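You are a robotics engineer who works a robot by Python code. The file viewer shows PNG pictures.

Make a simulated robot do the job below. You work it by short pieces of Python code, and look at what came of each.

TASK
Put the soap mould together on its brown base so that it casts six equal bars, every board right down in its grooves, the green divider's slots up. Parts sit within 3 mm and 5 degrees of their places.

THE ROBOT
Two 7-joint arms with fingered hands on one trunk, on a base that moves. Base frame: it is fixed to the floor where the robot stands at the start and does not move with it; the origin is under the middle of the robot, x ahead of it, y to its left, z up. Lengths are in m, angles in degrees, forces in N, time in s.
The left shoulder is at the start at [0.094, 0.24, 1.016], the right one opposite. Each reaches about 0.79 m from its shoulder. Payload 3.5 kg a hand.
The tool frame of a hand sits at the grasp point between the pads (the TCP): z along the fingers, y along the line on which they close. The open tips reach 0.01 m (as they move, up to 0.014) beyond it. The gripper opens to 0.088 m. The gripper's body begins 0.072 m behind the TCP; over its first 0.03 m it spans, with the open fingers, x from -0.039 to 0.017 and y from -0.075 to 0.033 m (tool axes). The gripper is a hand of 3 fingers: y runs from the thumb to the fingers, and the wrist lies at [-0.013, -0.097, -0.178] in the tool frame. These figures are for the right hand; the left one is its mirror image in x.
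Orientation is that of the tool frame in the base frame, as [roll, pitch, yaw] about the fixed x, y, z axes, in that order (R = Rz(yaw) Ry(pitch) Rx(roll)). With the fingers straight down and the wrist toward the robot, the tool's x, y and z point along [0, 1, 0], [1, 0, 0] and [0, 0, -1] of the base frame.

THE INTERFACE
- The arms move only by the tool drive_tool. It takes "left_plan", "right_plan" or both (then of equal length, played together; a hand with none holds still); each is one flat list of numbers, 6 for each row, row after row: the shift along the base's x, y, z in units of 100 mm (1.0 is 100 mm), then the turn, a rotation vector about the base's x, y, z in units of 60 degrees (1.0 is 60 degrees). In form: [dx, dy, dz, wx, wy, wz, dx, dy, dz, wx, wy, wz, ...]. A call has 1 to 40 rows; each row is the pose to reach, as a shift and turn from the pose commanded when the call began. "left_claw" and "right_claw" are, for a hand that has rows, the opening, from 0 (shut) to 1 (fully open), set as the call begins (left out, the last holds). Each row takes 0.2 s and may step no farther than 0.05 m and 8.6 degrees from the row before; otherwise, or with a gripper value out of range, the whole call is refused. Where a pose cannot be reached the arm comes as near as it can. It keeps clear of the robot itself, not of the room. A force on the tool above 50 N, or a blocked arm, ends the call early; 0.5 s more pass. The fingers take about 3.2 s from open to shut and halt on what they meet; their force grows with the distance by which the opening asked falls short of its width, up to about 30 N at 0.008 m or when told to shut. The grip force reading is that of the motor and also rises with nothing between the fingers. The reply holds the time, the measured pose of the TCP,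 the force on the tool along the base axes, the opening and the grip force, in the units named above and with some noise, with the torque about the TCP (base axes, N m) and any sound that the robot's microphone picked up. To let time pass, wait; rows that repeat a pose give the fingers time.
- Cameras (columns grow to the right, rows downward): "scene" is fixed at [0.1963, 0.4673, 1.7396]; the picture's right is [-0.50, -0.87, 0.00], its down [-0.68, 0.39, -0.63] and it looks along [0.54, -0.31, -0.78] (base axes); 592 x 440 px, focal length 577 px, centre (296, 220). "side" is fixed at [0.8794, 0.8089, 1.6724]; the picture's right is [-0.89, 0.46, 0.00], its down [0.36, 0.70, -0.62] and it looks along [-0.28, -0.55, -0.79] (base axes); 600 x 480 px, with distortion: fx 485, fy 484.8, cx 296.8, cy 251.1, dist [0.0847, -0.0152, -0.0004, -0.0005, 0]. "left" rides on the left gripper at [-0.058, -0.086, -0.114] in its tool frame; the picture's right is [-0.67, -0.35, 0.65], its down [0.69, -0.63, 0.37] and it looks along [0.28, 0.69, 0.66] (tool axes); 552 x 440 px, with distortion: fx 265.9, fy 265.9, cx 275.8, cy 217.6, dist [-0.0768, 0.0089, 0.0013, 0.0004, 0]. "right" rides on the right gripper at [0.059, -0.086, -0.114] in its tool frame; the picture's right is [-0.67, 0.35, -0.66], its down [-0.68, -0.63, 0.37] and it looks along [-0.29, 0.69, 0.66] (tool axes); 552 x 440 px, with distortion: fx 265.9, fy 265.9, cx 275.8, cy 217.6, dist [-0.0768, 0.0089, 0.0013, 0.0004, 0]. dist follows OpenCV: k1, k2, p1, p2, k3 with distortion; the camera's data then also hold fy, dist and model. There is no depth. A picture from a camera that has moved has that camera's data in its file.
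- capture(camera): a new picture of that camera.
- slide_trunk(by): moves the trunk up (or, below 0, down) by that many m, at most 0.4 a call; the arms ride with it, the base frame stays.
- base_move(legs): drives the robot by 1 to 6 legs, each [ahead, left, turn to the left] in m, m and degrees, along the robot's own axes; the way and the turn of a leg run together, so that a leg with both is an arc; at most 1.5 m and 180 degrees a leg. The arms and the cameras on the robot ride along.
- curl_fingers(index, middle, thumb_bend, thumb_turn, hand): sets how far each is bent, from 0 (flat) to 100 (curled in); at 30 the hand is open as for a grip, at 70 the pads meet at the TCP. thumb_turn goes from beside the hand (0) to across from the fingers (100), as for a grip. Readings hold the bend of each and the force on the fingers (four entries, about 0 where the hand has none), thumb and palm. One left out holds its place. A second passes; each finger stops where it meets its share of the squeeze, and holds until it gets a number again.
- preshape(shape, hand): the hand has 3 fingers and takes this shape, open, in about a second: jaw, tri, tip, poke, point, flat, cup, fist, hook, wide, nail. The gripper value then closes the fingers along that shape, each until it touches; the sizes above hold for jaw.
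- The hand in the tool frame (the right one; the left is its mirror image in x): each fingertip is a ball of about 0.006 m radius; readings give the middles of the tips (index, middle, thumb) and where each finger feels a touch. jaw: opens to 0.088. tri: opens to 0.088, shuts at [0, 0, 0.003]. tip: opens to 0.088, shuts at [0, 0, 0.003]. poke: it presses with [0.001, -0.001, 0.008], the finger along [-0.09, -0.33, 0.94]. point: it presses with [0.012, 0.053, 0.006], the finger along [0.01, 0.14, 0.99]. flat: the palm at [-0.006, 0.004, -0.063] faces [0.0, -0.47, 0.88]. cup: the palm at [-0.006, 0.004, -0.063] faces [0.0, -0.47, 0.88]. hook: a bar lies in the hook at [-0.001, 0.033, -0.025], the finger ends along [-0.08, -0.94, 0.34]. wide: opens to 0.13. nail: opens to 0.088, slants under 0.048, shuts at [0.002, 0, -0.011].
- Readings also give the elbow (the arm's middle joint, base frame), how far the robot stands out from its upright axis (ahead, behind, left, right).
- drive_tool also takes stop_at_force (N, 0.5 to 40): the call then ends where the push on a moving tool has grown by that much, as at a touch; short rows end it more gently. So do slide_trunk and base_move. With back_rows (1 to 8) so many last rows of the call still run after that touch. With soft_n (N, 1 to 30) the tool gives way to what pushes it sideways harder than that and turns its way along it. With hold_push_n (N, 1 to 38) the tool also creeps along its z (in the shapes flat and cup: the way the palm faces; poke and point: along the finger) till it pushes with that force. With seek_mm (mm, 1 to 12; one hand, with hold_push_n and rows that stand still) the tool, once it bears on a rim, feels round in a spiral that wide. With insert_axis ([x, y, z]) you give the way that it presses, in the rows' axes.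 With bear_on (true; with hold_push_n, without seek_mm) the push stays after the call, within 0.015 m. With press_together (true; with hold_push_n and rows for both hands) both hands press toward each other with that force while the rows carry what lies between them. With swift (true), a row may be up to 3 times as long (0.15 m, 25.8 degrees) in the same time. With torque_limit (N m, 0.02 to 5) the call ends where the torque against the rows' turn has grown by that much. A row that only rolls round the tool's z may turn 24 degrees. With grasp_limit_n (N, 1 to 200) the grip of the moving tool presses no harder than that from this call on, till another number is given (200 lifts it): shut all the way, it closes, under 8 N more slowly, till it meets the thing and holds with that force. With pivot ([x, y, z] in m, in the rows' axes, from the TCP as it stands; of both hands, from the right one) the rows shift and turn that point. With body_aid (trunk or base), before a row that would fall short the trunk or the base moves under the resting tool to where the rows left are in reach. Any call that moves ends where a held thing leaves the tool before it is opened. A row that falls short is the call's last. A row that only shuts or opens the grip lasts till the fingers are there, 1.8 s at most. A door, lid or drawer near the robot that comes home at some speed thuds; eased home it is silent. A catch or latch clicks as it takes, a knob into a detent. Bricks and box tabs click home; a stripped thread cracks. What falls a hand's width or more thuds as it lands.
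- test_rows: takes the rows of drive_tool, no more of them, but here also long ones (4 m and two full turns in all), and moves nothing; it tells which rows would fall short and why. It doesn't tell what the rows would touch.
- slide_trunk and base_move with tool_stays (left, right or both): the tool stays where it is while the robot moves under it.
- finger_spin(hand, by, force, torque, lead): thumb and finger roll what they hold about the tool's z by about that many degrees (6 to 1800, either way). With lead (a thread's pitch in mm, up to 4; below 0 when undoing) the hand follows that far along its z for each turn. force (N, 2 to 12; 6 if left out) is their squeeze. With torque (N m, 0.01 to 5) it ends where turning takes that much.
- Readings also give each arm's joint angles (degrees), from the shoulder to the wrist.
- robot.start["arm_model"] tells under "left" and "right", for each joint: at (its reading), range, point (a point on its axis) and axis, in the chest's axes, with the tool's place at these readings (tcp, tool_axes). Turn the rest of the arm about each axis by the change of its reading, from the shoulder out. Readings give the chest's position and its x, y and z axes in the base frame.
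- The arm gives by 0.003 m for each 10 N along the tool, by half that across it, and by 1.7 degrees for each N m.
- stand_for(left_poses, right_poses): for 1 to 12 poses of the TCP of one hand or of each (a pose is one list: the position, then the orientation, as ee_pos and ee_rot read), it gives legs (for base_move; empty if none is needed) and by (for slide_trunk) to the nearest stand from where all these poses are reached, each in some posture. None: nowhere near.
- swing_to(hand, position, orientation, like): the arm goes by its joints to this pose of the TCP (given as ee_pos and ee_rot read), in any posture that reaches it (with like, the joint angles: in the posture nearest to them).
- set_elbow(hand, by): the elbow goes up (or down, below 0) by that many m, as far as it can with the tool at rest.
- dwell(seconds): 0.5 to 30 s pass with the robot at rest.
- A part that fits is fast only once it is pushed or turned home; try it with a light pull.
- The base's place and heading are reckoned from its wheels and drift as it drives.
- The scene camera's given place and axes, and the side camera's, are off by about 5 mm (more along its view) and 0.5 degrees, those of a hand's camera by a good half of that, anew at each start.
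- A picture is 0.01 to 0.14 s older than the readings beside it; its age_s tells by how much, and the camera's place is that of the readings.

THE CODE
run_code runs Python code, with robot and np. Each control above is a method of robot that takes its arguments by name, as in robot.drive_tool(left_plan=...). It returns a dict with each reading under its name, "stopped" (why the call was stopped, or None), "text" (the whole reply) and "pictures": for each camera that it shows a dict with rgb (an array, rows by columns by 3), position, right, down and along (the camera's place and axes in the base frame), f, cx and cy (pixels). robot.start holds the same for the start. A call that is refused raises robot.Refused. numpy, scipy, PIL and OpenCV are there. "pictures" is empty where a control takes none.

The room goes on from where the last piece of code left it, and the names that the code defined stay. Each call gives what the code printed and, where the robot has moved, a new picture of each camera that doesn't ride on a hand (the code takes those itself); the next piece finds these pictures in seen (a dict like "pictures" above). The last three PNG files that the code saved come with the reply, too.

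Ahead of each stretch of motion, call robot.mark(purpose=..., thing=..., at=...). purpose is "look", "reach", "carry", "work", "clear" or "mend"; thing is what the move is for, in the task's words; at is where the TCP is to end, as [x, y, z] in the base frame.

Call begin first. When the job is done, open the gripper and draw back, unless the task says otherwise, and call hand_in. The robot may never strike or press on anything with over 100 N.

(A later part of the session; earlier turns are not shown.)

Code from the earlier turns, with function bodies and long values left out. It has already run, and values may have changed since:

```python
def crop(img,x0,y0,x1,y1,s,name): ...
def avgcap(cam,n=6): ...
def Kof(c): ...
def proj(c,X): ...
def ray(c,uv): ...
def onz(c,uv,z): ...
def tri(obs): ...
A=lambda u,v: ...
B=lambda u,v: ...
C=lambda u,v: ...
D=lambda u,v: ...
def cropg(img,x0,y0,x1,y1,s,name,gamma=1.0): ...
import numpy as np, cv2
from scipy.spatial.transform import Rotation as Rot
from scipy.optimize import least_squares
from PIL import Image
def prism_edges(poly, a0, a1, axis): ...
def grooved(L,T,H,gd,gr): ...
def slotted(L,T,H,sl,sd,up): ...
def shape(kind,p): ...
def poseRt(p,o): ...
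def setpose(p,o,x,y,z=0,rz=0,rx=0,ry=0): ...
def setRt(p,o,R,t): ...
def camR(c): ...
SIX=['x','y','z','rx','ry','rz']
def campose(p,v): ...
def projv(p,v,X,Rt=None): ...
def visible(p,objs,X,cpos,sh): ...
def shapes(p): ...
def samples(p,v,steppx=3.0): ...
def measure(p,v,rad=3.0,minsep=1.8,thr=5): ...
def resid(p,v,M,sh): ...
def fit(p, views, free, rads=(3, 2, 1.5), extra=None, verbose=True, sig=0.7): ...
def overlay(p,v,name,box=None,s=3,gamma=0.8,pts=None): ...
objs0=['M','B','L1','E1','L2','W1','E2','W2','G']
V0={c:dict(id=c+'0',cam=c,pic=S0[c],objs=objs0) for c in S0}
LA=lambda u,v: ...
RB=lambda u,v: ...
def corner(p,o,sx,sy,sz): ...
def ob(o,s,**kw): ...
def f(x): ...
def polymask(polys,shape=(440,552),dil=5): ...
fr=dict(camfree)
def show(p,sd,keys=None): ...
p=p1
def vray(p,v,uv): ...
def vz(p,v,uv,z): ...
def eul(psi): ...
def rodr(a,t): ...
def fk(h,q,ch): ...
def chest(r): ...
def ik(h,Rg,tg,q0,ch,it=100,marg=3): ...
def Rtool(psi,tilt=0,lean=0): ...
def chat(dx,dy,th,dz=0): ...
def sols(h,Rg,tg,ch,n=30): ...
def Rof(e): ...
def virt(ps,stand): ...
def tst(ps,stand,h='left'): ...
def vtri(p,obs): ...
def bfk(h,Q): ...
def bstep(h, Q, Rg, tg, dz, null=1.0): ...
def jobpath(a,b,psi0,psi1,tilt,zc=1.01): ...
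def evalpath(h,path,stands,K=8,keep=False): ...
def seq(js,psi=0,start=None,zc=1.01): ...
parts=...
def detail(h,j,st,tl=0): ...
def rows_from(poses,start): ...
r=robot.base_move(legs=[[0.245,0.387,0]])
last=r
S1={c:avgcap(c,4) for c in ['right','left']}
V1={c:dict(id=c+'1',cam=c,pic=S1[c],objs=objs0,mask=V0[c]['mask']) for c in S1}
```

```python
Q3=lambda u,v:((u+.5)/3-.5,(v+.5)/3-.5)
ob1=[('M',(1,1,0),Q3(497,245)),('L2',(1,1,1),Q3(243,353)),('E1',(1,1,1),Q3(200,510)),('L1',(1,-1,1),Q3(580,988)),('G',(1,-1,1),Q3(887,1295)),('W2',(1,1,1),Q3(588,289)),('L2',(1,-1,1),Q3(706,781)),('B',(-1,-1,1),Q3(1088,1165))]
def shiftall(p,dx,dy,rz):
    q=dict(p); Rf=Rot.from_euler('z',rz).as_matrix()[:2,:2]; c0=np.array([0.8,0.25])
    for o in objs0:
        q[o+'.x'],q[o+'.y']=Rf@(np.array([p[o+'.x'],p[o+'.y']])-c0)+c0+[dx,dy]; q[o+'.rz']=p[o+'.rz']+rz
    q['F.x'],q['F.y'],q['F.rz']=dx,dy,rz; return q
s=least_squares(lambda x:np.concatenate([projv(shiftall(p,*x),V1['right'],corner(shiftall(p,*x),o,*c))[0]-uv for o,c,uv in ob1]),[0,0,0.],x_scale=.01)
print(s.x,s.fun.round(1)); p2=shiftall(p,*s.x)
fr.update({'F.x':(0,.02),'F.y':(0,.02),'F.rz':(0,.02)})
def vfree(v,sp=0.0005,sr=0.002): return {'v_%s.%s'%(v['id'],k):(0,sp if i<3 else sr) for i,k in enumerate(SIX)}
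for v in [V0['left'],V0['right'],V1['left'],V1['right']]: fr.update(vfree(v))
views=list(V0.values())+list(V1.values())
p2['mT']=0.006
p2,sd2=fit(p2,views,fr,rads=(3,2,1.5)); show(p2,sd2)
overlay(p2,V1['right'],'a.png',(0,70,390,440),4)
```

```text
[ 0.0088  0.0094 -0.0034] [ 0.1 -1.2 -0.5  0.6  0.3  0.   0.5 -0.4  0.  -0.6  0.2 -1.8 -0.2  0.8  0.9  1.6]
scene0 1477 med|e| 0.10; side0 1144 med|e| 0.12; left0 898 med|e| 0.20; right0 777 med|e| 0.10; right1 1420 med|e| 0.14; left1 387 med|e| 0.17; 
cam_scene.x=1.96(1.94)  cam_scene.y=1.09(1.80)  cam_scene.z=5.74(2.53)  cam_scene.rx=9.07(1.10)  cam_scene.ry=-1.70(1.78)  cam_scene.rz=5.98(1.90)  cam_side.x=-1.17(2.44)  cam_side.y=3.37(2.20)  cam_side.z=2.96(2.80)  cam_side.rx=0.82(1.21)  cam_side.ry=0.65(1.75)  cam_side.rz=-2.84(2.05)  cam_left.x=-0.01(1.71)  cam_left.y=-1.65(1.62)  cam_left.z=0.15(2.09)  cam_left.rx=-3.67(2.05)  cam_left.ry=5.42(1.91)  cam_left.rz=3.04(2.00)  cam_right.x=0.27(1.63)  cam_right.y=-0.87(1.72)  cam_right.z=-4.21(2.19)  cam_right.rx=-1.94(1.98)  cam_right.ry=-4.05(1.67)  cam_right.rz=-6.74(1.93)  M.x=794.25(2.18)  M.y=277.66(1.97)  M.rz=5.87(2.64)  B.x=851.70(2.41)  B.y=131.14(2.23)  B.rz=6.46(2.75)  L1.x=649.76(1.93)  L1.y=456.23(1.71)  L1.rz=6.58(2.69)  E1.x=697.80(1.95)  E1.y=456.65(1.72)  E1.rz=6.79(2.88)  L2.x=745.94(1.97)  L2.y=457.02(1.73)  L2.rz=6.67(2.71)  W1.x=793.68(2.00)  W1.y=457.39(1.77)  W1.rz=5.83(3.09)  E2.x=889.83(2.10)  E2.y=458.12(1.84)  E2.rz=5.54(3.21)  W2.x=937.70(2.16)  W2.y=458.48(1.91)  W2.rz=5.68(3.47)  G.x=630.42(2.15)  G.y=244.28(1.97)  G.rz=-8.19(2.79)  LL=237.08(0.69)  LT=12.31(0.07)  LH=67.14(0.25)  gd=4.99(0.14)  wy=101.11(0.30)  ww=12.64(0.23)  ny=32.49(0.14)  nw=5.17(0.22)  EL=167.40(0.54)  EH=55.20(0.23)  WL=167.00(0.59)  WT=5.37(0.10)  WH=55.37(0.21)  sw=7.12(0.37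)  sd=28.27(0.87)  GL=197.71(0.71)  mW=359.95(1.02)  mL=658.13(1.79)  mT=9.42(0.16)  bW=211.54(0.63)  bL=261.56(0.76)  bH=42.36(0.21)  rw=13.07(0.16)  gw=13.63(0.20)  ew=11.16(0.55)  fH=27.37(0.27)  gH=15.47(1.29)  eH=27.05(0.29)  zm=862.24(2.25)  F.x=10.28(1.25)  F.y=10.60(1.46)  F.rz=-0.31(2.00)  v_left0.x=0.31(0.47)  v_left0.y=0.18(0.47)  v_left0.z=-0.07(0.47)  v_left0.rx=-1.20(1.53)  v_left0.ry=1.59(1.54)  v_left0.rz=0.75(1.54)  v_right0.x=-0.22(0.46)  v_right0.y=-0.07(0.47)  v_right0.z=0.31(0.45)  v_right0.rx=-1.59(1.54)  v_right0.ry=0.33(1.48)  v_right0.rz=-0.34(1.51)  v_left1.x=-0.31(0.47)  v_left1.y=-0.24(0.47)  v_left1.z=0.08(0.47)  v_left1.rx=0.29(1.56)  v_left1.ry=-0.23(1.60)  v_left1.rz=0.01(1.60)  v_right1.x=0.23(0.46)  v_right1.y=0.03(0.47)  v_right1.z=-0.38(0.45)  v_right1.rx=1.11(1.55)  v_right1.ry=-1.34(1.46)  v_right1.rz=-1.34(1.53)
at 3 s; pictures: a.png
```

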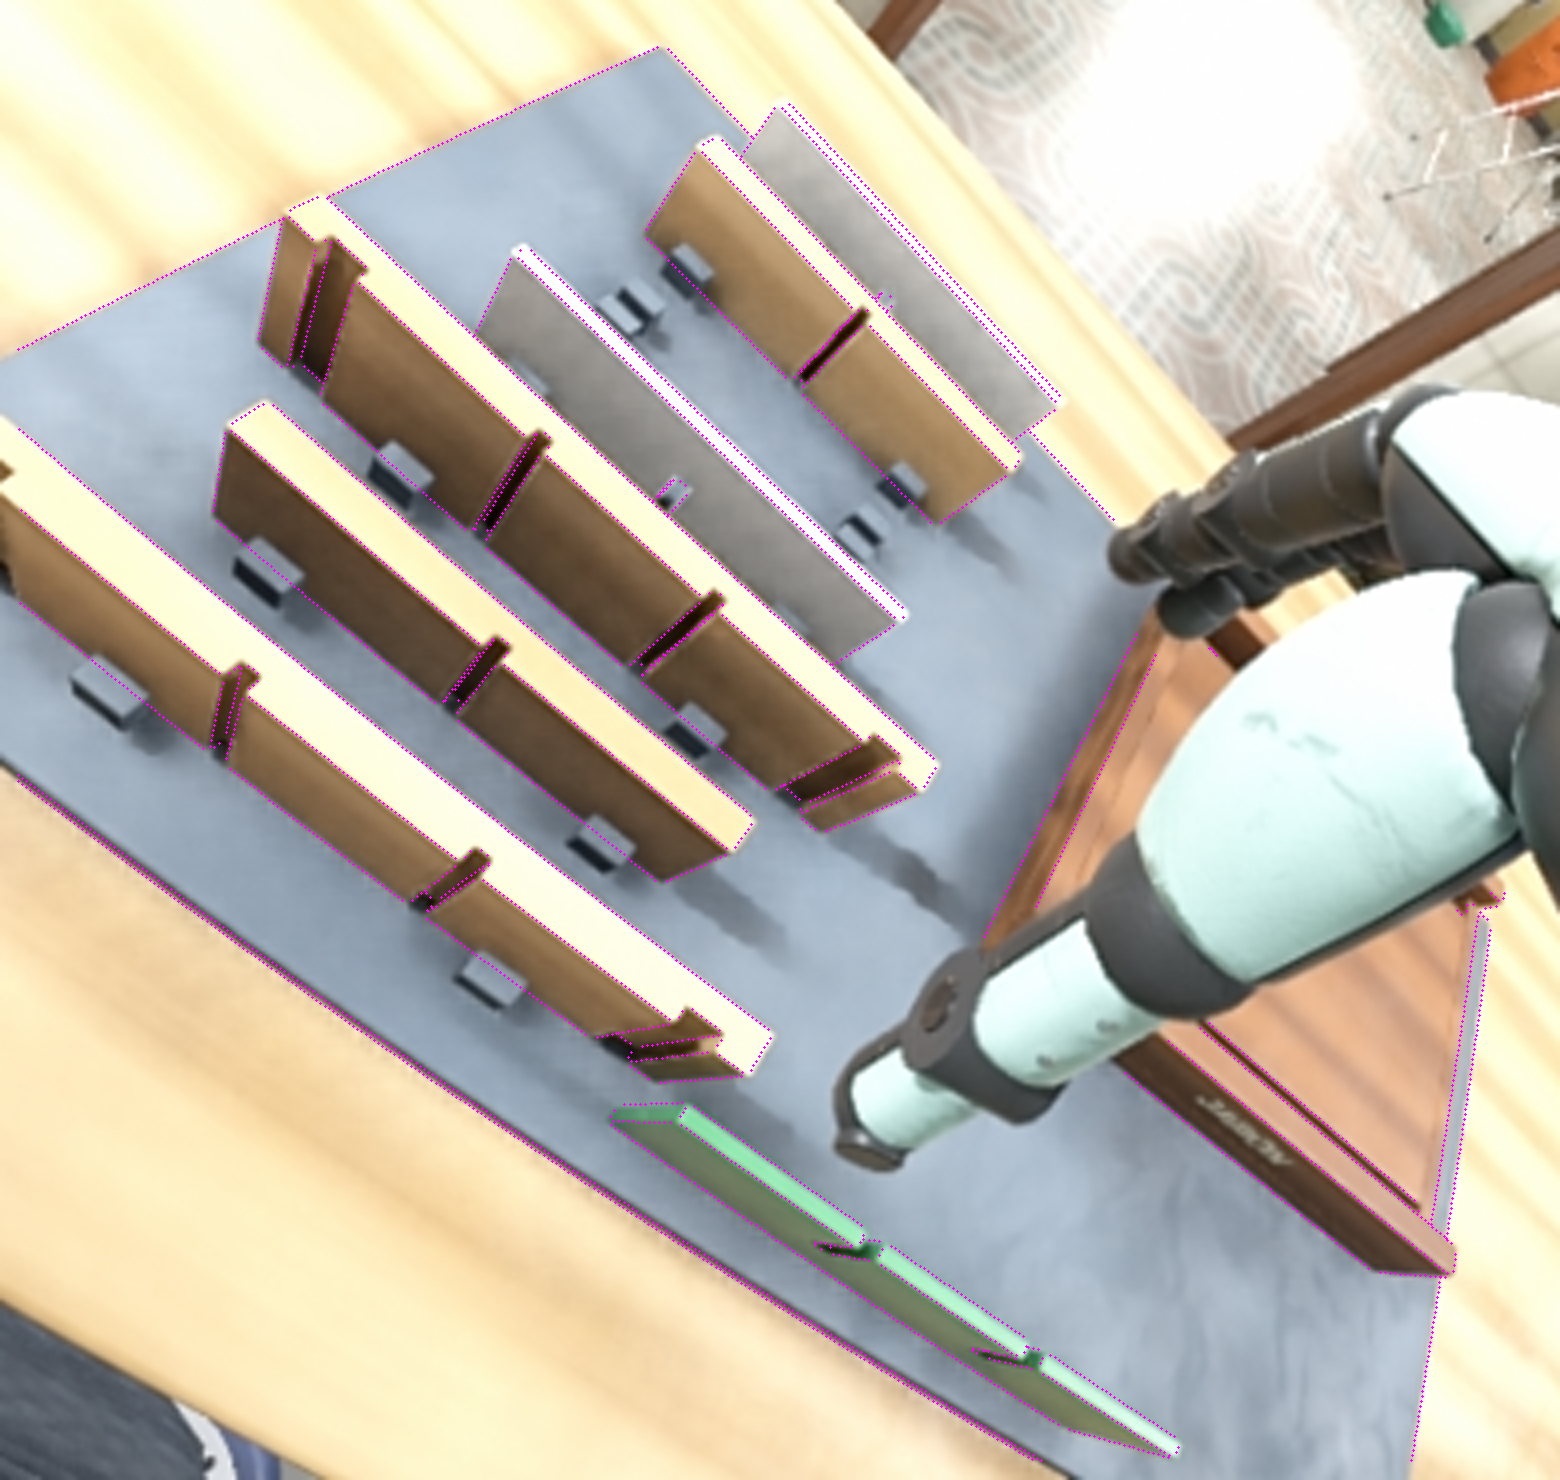

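```python
p=p2
from scipy.spatial.transform import Slerp
from scipy.ndimage import gaussian_filter1d
LOG=[]
def tool(r=None):
    r=r or last; return Rof(r['right_ee_rot']),np.array(r['right_ee_pos'])
def smoothpath(wps,start,vmax=0.04,wmax=7.5,blend=0.012,nmin=3):
    Rs=[start[0]]+[w[0] for w in wps]; ts=np.array([start[1]]+[w[1] for w in wps],float)
    seg=[max(np.linalg.norm(ts[i+1]-ts[i])/vmax,np.degrees(Rot.from_matrix(Rs[i+1]@Rs[i].T).magnitude())/wmax,1e-3)*(wps[i][2] if len(wps[i])>2 else 1) for i in range(len(wps))]
    cum=np.r_[0,np.cumsum(seg)]; T=cum[-1]; u=np.linspace(0,T,1001)
    X=np.array([[0]*6]+list(np.array(rows_from([w[:2] for w in wps],start)).reshape(-1,6)))
    Y=np.stack([np.interp(u,cum,X[:,k]) for k in range(6)],1)
    if len(wps)>1:
        Z=np.r_[2*Y[0]-Y[:0:-1],Y,2*Y[-1]-Y[-2::-1]]; Y=gaussian_filter1d(Z,min(200,blend/vmax/T*1000),axis=0)[1000:2001]
    n=max(nmin,int(np.ceil(T+1.5))); tt=np.linspace(0,n,2001); v=np.minimum(1,np.minimum(tt,n-tt)/1.5); s=np.r_[0,np.cumsum((v[1:]+v[:-1])/2)]; s*=T/s[-1]
    si=np.interp(np.arange(1,n+1),tt,s); out=np.stack([np.interp(si,u,Y[:,k]) for k in range(6)],1); out[-1]=X[-1]
    return [float(x) for x in out.ravel()]
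def brief(r):
    print('t',r['time'],'stopped:',r['stopped'],'| pos',r['right_ee_pos'],'rot',r['right_ee_rot'],'F',r['right_ft_force'],'T',r['right_ft_torque'],'w',r['right_grip_width'],'gf',r['right_gripper_force'])
    for l in r['text'].split('\n'):
        if not l.startswith(('left','time','right_ee','right_ft_force:','right_ft_torque:','right_grip','right_shape','stands','chest axes','trunk','right_elbow')): print('   ',l)
def drive(plan,**kw):
    global last
    last=robot.drive_tool(right_plan=plan,**kw); LOG.append((plan,kw,{k:v for k,v in last.items() if k!='pictures'})); brief(last); return last
def go(wps,test=True,vmax=0.04,wmax=7.5,blend=0.012,nmin=3,start=None,**kw):
    plan=smoothpath(wps,start or tool(),vmax,wmax,blend,nmin)
    if test:
        tx=robot.test_rows(right_plan=plan)['text']
        if not tx.startswith('every row'): print('NOT MOVED',tx); raise RuntimeError(tx)
    return drive(plan,**kw)
print(robot.test_rows(right_plan=[0]*6)['text'])
def grasp_pose(p,o,psi,depth,off=0,up=0):
    H=p[{'L':'LH','E':'EH','W':'WH','G':'WH'}[o[0]]]; R,t=poseRt(p,o)
    return Rtool(psi+np.degrees(p[o+'.rz'])),R@np.array([0,off,H-depth])+t+[0,0,up]
g=grasp_pose(p,'L1',0,0.016,0,0.04)
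robot.mark(purpose='reach',thing='first long side board',at=[float(x) for x in g[1]-[0,0,0.04]])
go([(g[0],g[1]+[0,0,0.03]),g],right_claw=0.4,nmin=8)
VC=[0]
def snap(cam='right',objs=None,n=4,mask=None):
    VC[0]+=1; v=dict(id='%s_%d'%(cam,VC[0]),cam=cam,pic=avgcap(cam,n),objs=list(objs or objs0),mask=mask,rd={k:x for k,x in last.items() if k!='pictures'})
    if cam in('scene','side'): v['frame']='F'
    return v
v2=snap()
def camintool(v):
    R,t=tool(v['rd']); return R.T@(v['pic']['position']-t),camR(v['pic'])@R
V0['right']['rd']=robot.start; V1['right']['rd']=r
for v in (V0['right'],V1['right'],v2): print(camintool(v))
R,t=tool(); overlay(p,v2,'a.png',None,3,pts=np.array(last['right_fingertips'])@R.T+t)
```

```text
every row is in reach
right fingertips at the last pose, as now bent (base frame): [[0.706, 0.38, 1.092], [0.707, 0.366, 1.091], [0.607, 0.375, 1.093]]
t 5.7 stopped: None | pos [0.6481, 0.4551, 0.9538] rot [-180.0, -0.1, 90.3] F [0.3, -0.3, -0.1] T [-0.01, 0.02, -0.04] w 0.0354 gf 0.0
    right_bend: [54.0, 54.0, 54.0, 100.0]
    right_finger forces: [0.0, 0.1, 0.0, 0.0, 0.0, 0.0]
    right_fingertips: [[0.005, 0.0232, 0.0027], [-0.0087, 0.0231, 0.0027], [-0.0004, -0.024, 0.0027]]
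    right_joint angles: [137.2, 32.6, -80.6, 120.2, -131.9, 110.0, -98.2]
    right joints allow a turn about the tool's z of: [300.0, -70.0]
    robot x, y, heading: [0.2537, 0.3905, -0.2]
    chest position: [0.3176, 0.3908, 1.0244]
(array([ 0.0587, -0.0861, -0.1156]), array([[-0.6703,  0.3483, -0.6552],
       [-0.6846, -0.6309,  0.3651],
       [-0.2862,  0.6933,  0.6613]]))
(array([ 0.0598, -0.0843, -0.1142]), array([[-0.6686,  0.3493, -0.6565],
       [-0.6865, -0.6293,  0.3643],
       [-0.2859,  0.6943,  0.6605]]))
(array([ 0.059 , -0.0844, -0.1158]), array([[-0.6691,  0.3475, -0.6569],
       [-0.6856, -0.6297,  0.3652],
       [-0.2867,  0.6948,  0.6596]]))
at 6 s; pictures: scene, side, a.png
```

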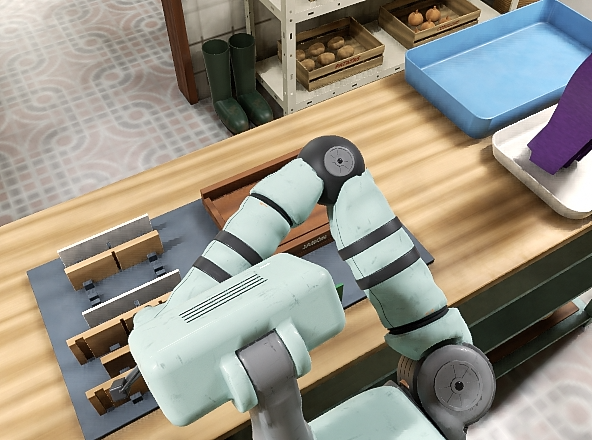

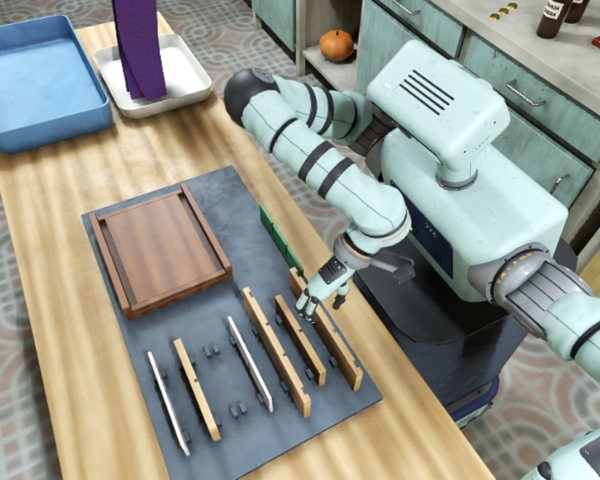

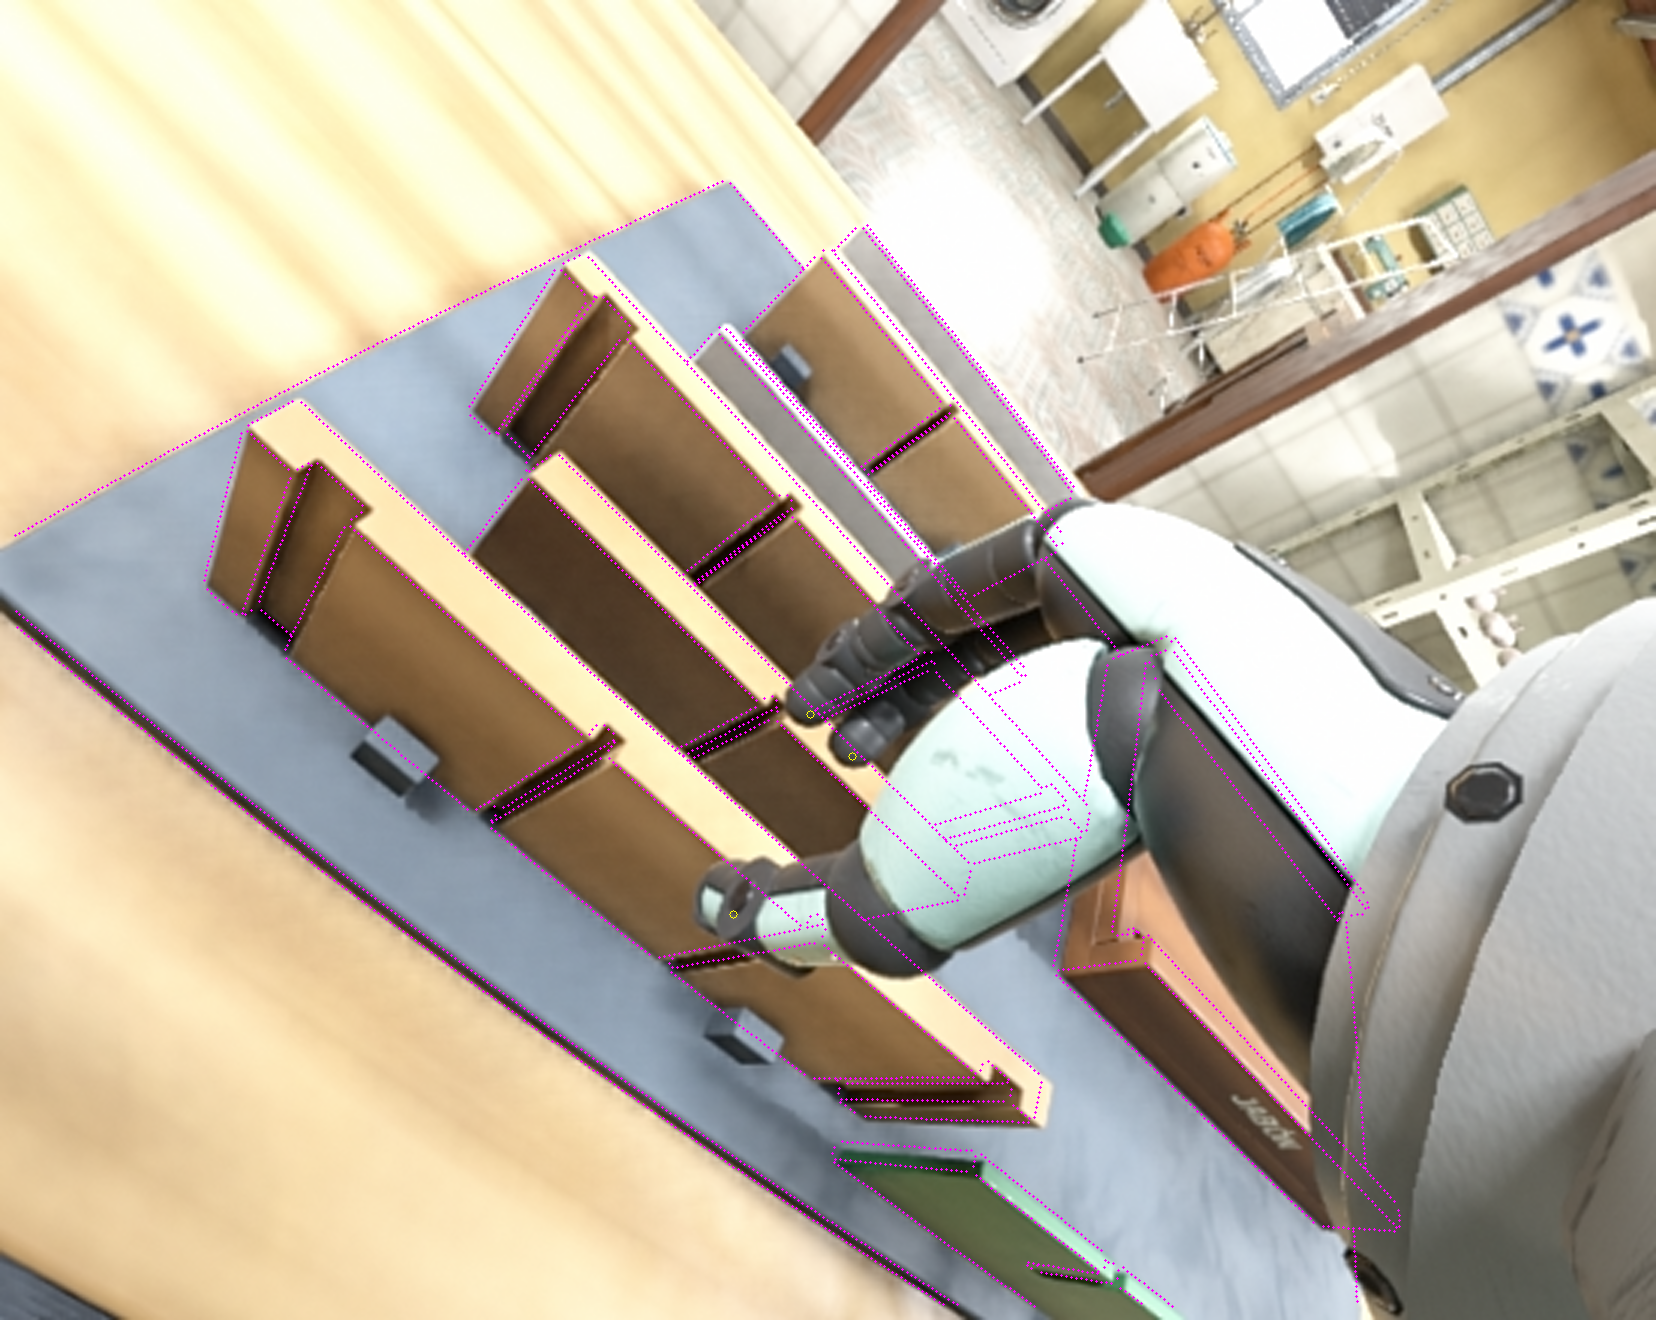

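```python
print(robot.test_rows(right_plan=[0]*6)['text'])
U,_,Vt=np.linalg.svd(np.mean([camintool(v)[1] for v in (V0['right'],V1['right'],v2)],0)); RCT=U@Vt; TCT=np.array([0.059,-0.086,-0.114])
def toolfromcam(v):
    R=camR(v['pic']).T@RCT; return R,v['pic']['position']-R@TCT
def tipsfig(p,v,box,s):
    im=v['pic']['rgbf']; x0,y0,x1,y1=box
    a=np.clip(cv2.resize(((im[y0:y1,x0:x1]/255)**0.6*255).astype(np.float32),None,fx=s,fy=s,interpolation=cv2.INTER_CUBIC),0,255).astype(np.uint8).copy()
    R,t=toolfromcam(v); X=np.array(v['rd']['right_fingertips'])@R.T+t; w=dict(v,id='none',frame=None)
    Rc,tc=campose(p,w)
    for x in X:
        d=(x-tc)/np.linalg.norm(x-tc); e1=np.cross(d,[0,0,1]); e1/=np.linalg.norm(e1); e2=np.cross(d,e1); an=np.linspace(0,6.28,40)
        for u in projv(p,w,x+0.006*(np.outer(np.cos(an),e1)+np.outer(np.sin(an),e2))): cv2.circle(a,(int((u[0]-x0+.5)*s),int((u[1]-y0+.5)*s)),2,(255,255,0),-1)
    return a
Image.fromarray(tipsfig(p,v2,(220,200,330,330),9)).save('a.png')
Image.fromarray(tipsfig(p,V1['right'],(195,180,335,375),7)).save('b.png')
for v in (V0['right'],V1['right'],v2): print(toolfromcam(v)[1],v['rd']['right_ee_pos'])
```

```text
every row is in reach
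right fingertips at the last pose, as now bent (base frame): [[0.671, 0.46, 0.951], [0.671, 0.446, 0.951], [0.624, 0.454, 0.952]]
[ 0.4043 -0.0126  1.0935] [0.4045, -0.0123, 1.092]
[0.6599 0.3777 1.0931] [0.6582, 0.3769, 1.0929]
[0.6498 0.4551 0.9557] [0.6481, 0.4551, 0.9538]
at 6 s; pictures: scene, side, a.png, b.png
```

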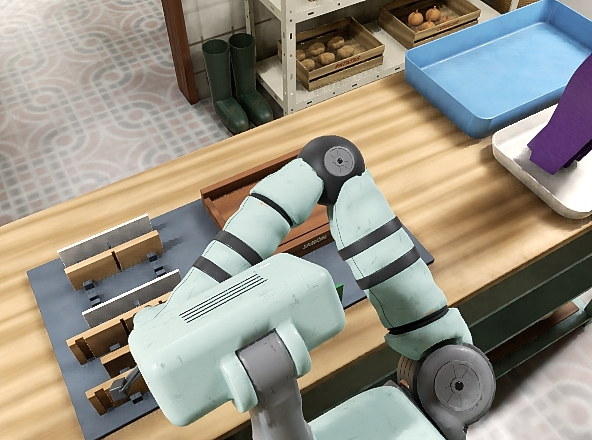

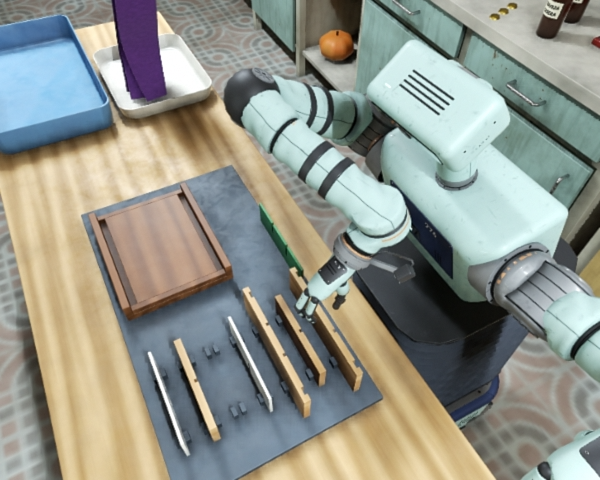

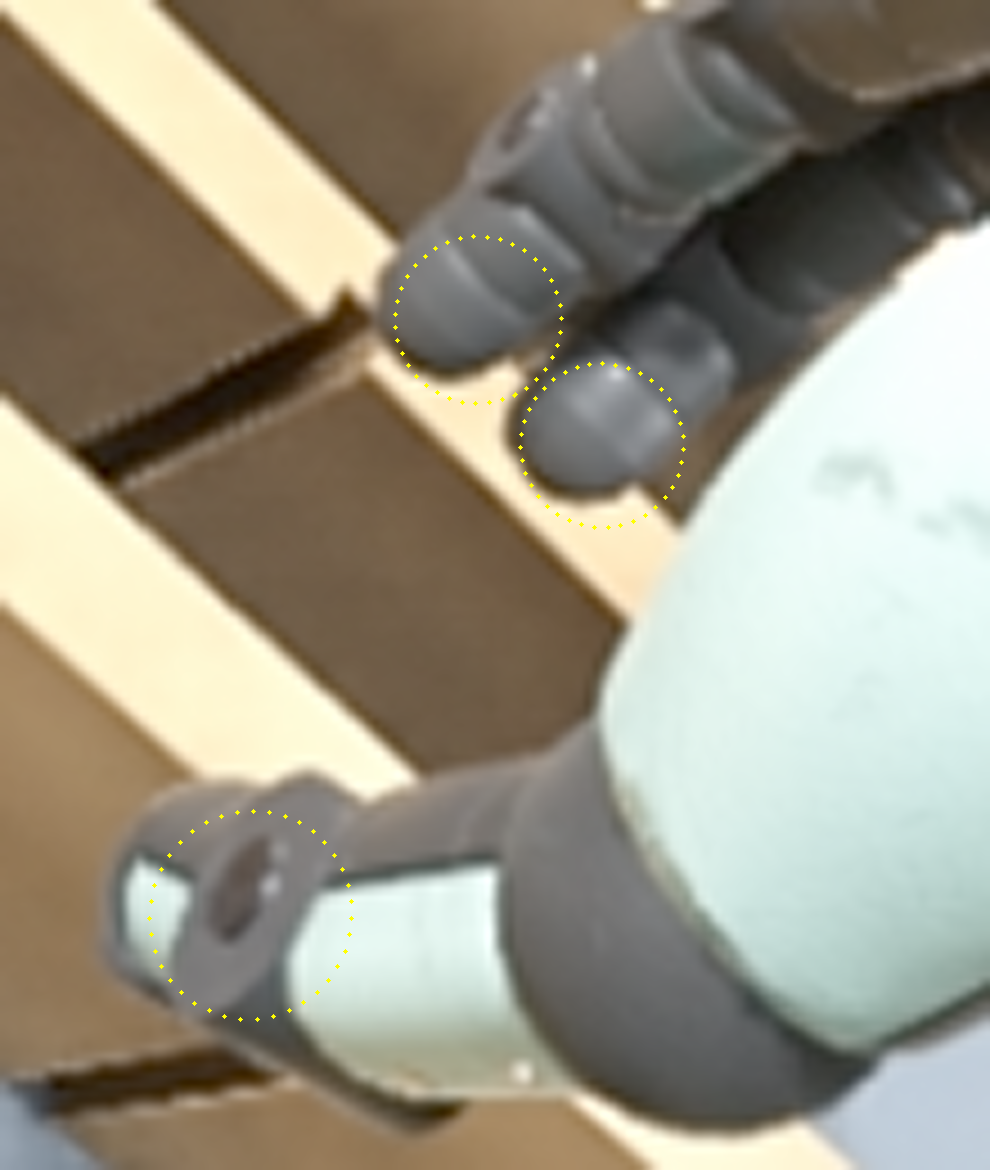

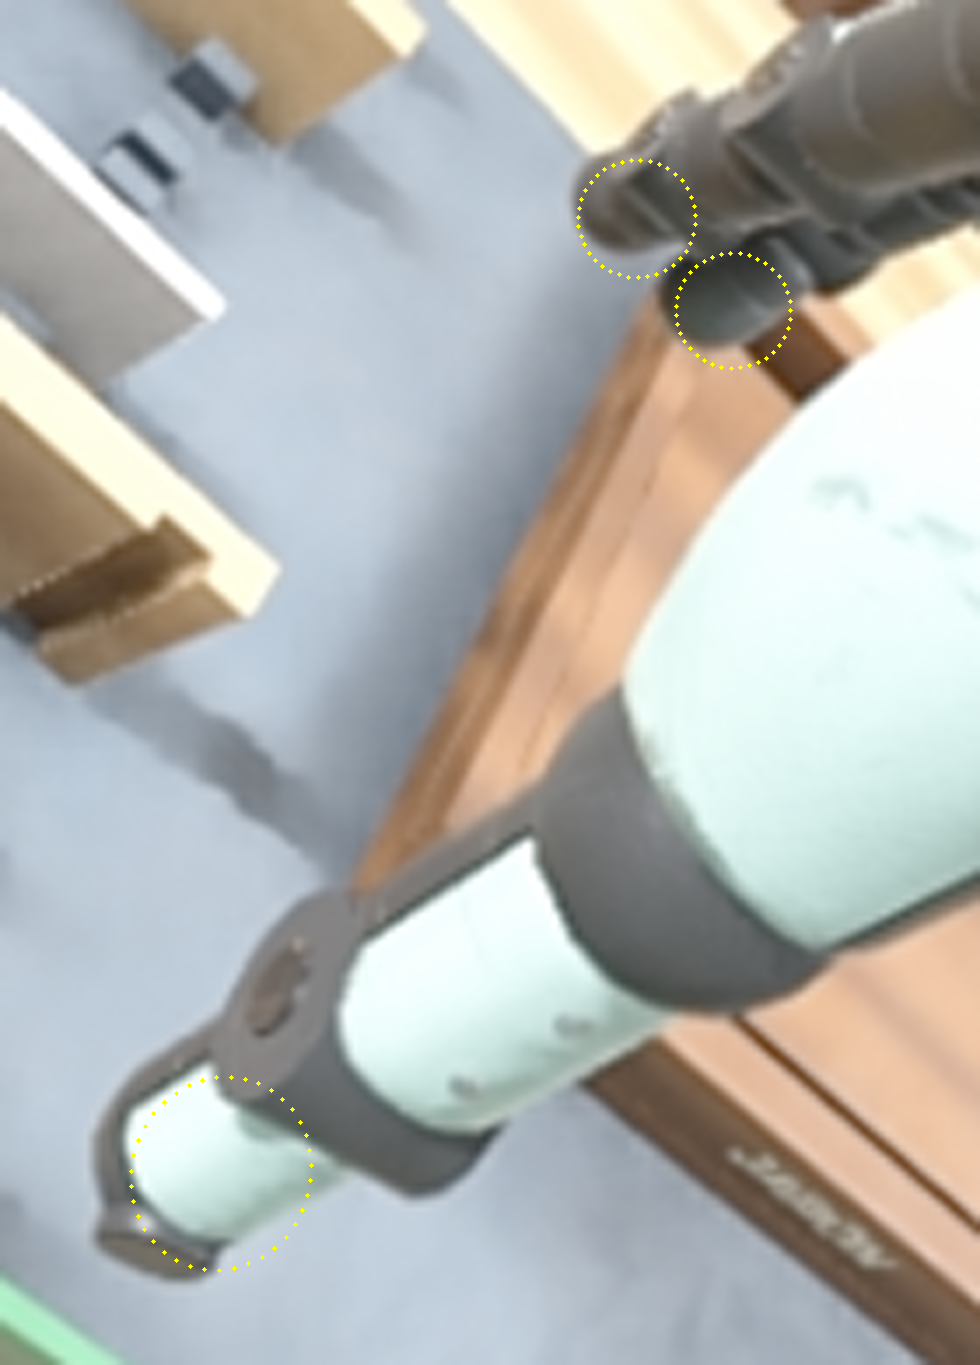

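```python
handN=np.array([(1656,598),(1520,640),(1462,690),(1240,540),(1080,497),(1035,512),(910,565),(835,628),(787,690),(770,740),(775,790),(740,810),(694,880),(698,930),(800,975),(850,965),(905,980),(960,945),(1140,850),(1230,1000),(1310,1090),(1345,1320),(1656,1320)])/3
maskN=polymask([handN],dil=7)
def userd(v):
    # camera pose from the TCP reading
    c=v['pic']
    if 'orig' not in c: c['orig']={k:c[k] for k in ['position','right','down','along']}
    R,t=tool(v['rd']); M=RCT@R.T; c['position']=t+R@TCT; c['right'],c['down'],c['along']=M; v.pop('_R',None)
def useorig(v):
    c=v['pic']
    if 'orig' in c: c.update(c['orig']); v.pop('_R',None)
v2['mask']=maskN
tipobs=[([0.005,0.0232,0.0027],(220+457.5/9-.5,200+296/9-.5)),([-0.0087,0.0231,0.0027],(220+585/9-.5,200+420/9-.5)),([0.0052,0.0487,0.0026],(195+628/7-.5,180+198/7-.5)),([-0.0095,0.0496,0.0024],(195+716/7-.5,180+290/7-.5)),([-0.0004,-0.024,0.0027],(220+208/9-.5,200+893/9-.5))]
vt=dict(id='none',cam='right',pic=dict(S1['right'],position=TCT,right=RCT[0],down=RCT[1],along=RCT[2]))
def tipres(q): return ((projv(q,vt,np.array([a for a,b in tipobs]))-np.array([b for a,b in tipobs]))/np.array([1,1,1,1,2.5])[:,None]).ravel()
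fr.update(vfree(v2)); views=list(V0.values())+list(V1.values())+[v2]
keys=['cam_right.'+k for k in SIX]+['L1.x','L1.y','L1.rz','zm','B.x','B.y','B.rz','LL','LT','LH','ww','nw','wy','ny','gd','WT']
for mode in (useorig,userd):
    for v in (V0['right'],V1['right'],v2): mode(v)
    p3,sd3=fit(p,views,fr,rads=(5,3,2,1.5),extra=tipres); print(mode.__name__); show(p3,sd3,keys); print(tipres(p3).round(1))
    for v in (V0['right'],V1['right'],v2): print(v['id'],[round(p3['v_%s.%s'%(v['id'],k)]*1e3,2) for k in SIX])
    print('board in tool',toolfromcam(v2)[0].T@(grasp_pose(p3,'L1',0,0.016)[1]-toolfromcam(v2)[1]))
overlay(p3,v2,'a.png',(50,110,250,300),7)
```

```text
scene0 1405 med|e| 0.09; side0 1147 med|e| 0.12; left0 904 med|e| 0.23; right0 779 med|e| 0.13; right1 1424 med|e| 0.16; left1 531 med|e| 0.18; right_1 1368 med|e| 0.14; 
useorig
cam_right.x=1.99(0.41)  cam_right.y=1.08(0.46)  cam_right.z=-3.12(1.82)  cam_right.rx=-1.57(1.73)  cam_right.ry=-5.63(1.43)  cam_right.rz=-7.13(1.71)  L1.x=649.23(1.29)  L1.y=452.95(0.79)  L1.rz=6.24(2.36)  zm=863.00(1.52)  B.x=850.71(1.76)  B.y=128.51(1.19)  B.rz=7.09(2.45)  LL=236.87(0.56)  LT=12.23(0.05)  LH=67.31(0.20)  ww=12.85(0.12)  nw=5.64(0.12)  wy=100.97(0.24)  ny=32.52(0.10)  gd=4.97(0.09)  WT=5.23(0.08)
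[ 0.1 -0.2 -0.2  0.2 -0.6  0.3  0.7  0.4  0.7 -0.2]
right0 [np.float64(-0.27), np.float64(-0.32), np.float64(0.19), np.float64(-0.34), np.float64(0.42), np.float64(0.21)]
right1 [np.float64(0.84), np.float64(0.26), np.float64(-0.82), np.float64(0.24), np.float64(-0.33), np.float64(-1.13)]
right_1 [np.float64(-0.58), np.float64(-0.09), np.float64(0.56), np.float64(0.34), np.float64(-1.7), np.float64(-0.83)]
board in tool [-0.0022 -0.0006  0.0414]
scene0 1483 med|e| 0.09; side0 1149 med|e| 0.12; left0 904 med|e| 0.23; right0 780 med|e| 0.12; right1 1423 med|e| 0.15; left1 532 med|e| 0.18; right_1 1368 med|e| 0.14; 
userd
cam_right.x=2.01(0.41)  cam_right.y=1.04(0.46)  cam_right.z=-2.93(1.82)  cam_right.rx=-1.79(1.73)  cam_right.ry=-5.54(1.42)  cam_right.rz=-6.65(1.71)  L1.x=648.06(1.29)  L1.y=452.47(0.79)  L1.rz=5.14(2.36)  zm=861.02(1.52)  B.x=849.68(1.76)  B.y=127.09(1.19)  B.rz=5.81(2.44)  LL=237.53(0.56)  LT=12.26(0.05)  LH=67.48(0.20)  ww=12.88(0.12)  nw=5.64(0.12)  wy=101.25(0.24)  ny=32.61(0.10)  gd=4.99(0.09)  WT=5.24(0.08)
[ 0.  -0.1 -0.2  0.2 -0.7  0.3  0.7  0.4  0.7 -0.2]
right0 [np.float64(-0.2), np.float64(-0.21), np.float64(-0.05), np.float64(-0.41), np.float64(-0.22), np.float64(0.54)]
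right1 [np.float64(0.36), np.float64(0.26), np.float64(-0.34), np.float64(0.24), np.float64(-0.79), np.float64(-1.84)]
right_1 [np.float64(-0.11), np.float64(-0.22), np.float64(0.34), np.float64(0.39), np.float64(-0.42), np.float64(-0.33)]
board in tool [-0.0027 -0.0001  0.0413]
at 6 s; pictures: a.png
```

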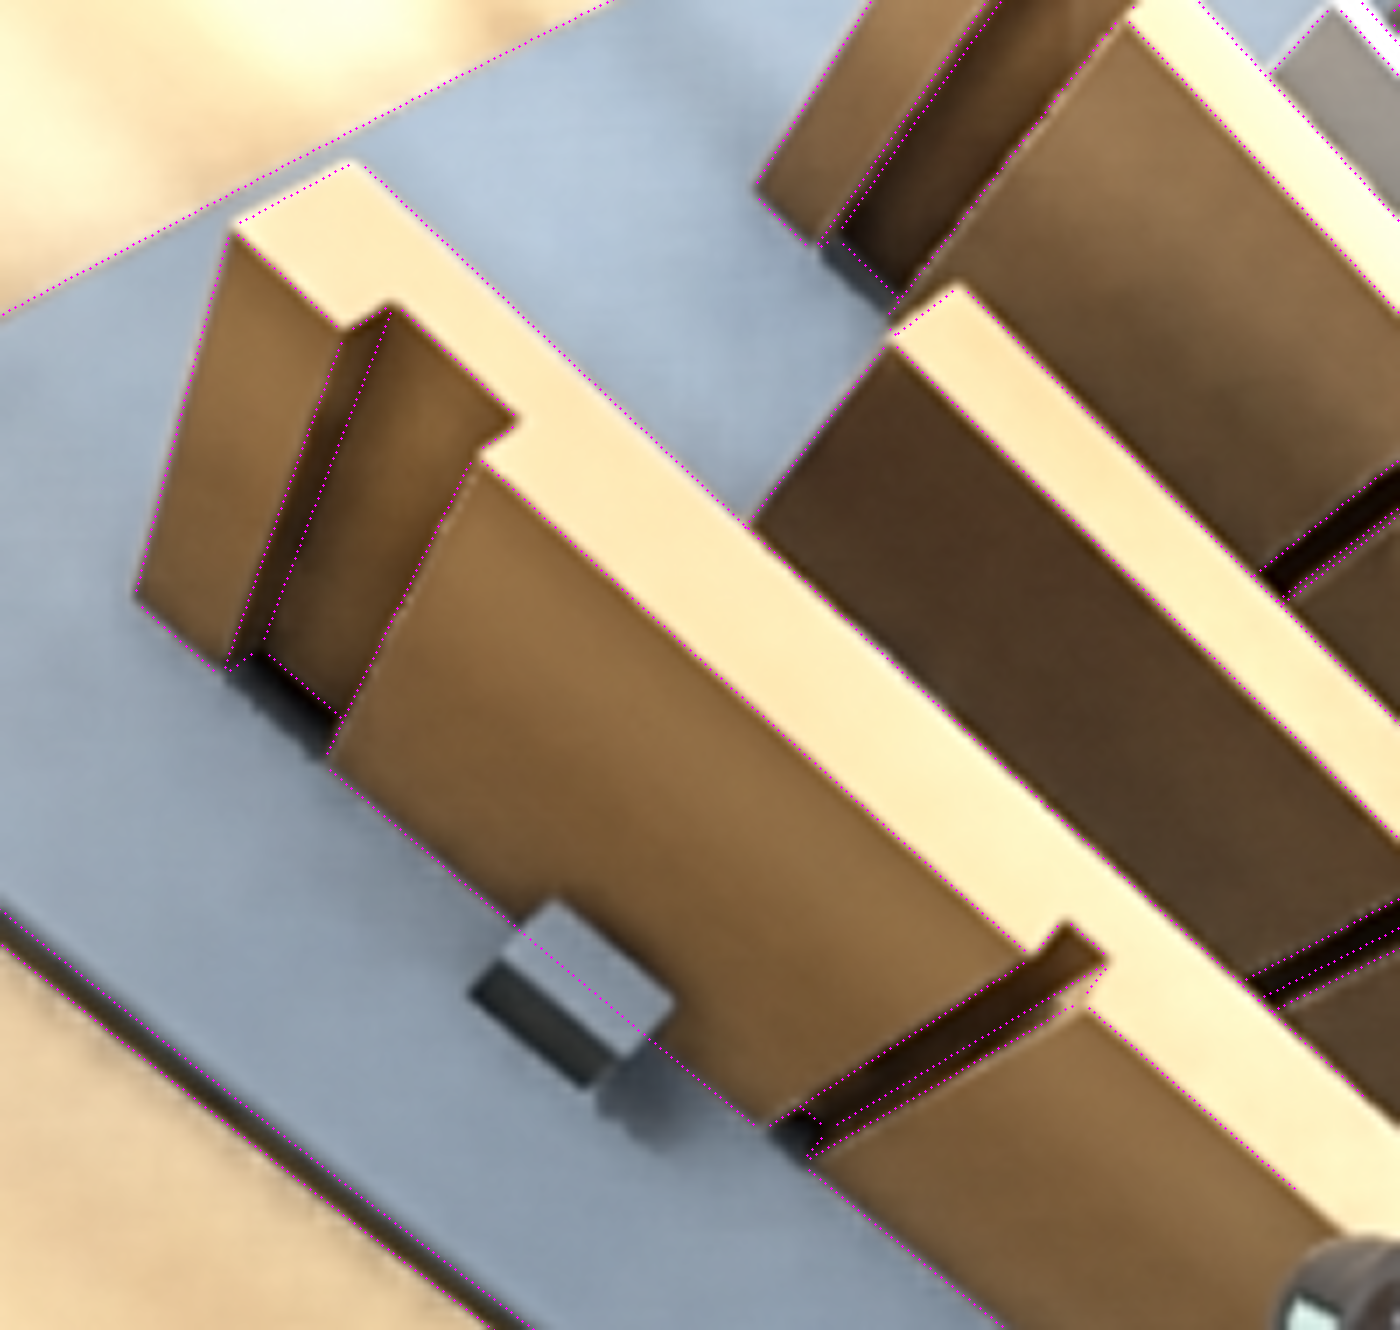

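```python
p=p3
def snap(cam='right',objs=None,n=4,mask=None):
    VC[0]+=1; v=dict(id='%s_%d'%(cam,VC[0]),cam=cam,pic=avgcap(cam,n),objs=list(objs or objs0),mask=mask,rd={k:x for k,x in last.items() if k!='pictures'})
    if cam in('scene','side'): v['frame']='F'
    if cam=='right':
        userd(v)
        if mask is None: v['mask']=maskN
    return v
g=grasp_pose(p,'L1',0,0.016,0.001); g=(g[0],g[1]+[0.0004,0,0]); print(g[1])
go([g],vmax=0.015)
drive([0]*12,right_claw=0.0,grasp_limit_n=20)
v3=snap(); overlay(p,v3,'a.png',(40,60,420,420),4)
```

```text
[0.6485 0.4535 0.9125]
t 7.2 stopped: None | pos [0.6495, 0.4529, 0.9138] rot [179.9, -0.1, 90.3] F [0.1, 0.3, -0.7] T [0.04, 0.02, 0.0] w 0.0354 gf 0.2
    right_bend: [54.0, 54.0, 54.0, 100.0]
    right_finger forces: [0.1, 0.1, 0.0, 0.0, 0.0, 0.0]
    right_fingertips: [[0.005, 0.0232, 0.0027], [-0.0087, 0.0231, 0.0027], [-0.0004, -0.024, 0.0027]]
    right_joint angles: [133.7, 30.5, -84.4, 122.7, -136.5, 108.0, -92.8]
    right joints allow a turn about the tool's z of: [290.0, -80.0]
    robot x, y, heading: [0.2537, 0.3905, -0.2]
    chest position: [0.3176, 0.3909, 1.0244]
t 9.1 stopped: None | pos [0.6491, 0.4534, 0.9127] rot [-180.0, -0.1, 90.3] F [-0.5, -0.4, -0.6] T [0.04, -0.01, 0.02] w 0.0061 gf 20.2
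    right_mean force: [0.12, 0.01, 0.3]
    right_bend: [69.0, 69.0, 65.0, 100.0]
    right_finger forces: [12.3, 5.8, 0.0, 0.0, 17.8, 0.0]
    right_fingertips: [[0.0045, 0.0068, 0.0036], [-0.0104, 0.008, 0.0033], [0.0008, -0.0107, 0.0021]]
    right_touch: [[0.0042, 0.0042, 0.0027], [-0.0106, 0.0036, 0.0028], [-0.0006, -0.008, 0.0027]]
    right_joint angles: [133.7, 30.3, -84.4, 122.7, -136.5, 108.1, -92.7]
    right joints allow a turn about the tool's z of: [290.0, -80.0]
    robot x, y, heading: [0.2537, 0.3905, -0.2]
    chest position: [0.3179, 0.3909, 1.0243]
at 9 s; pictures: scene, side, a.png
```

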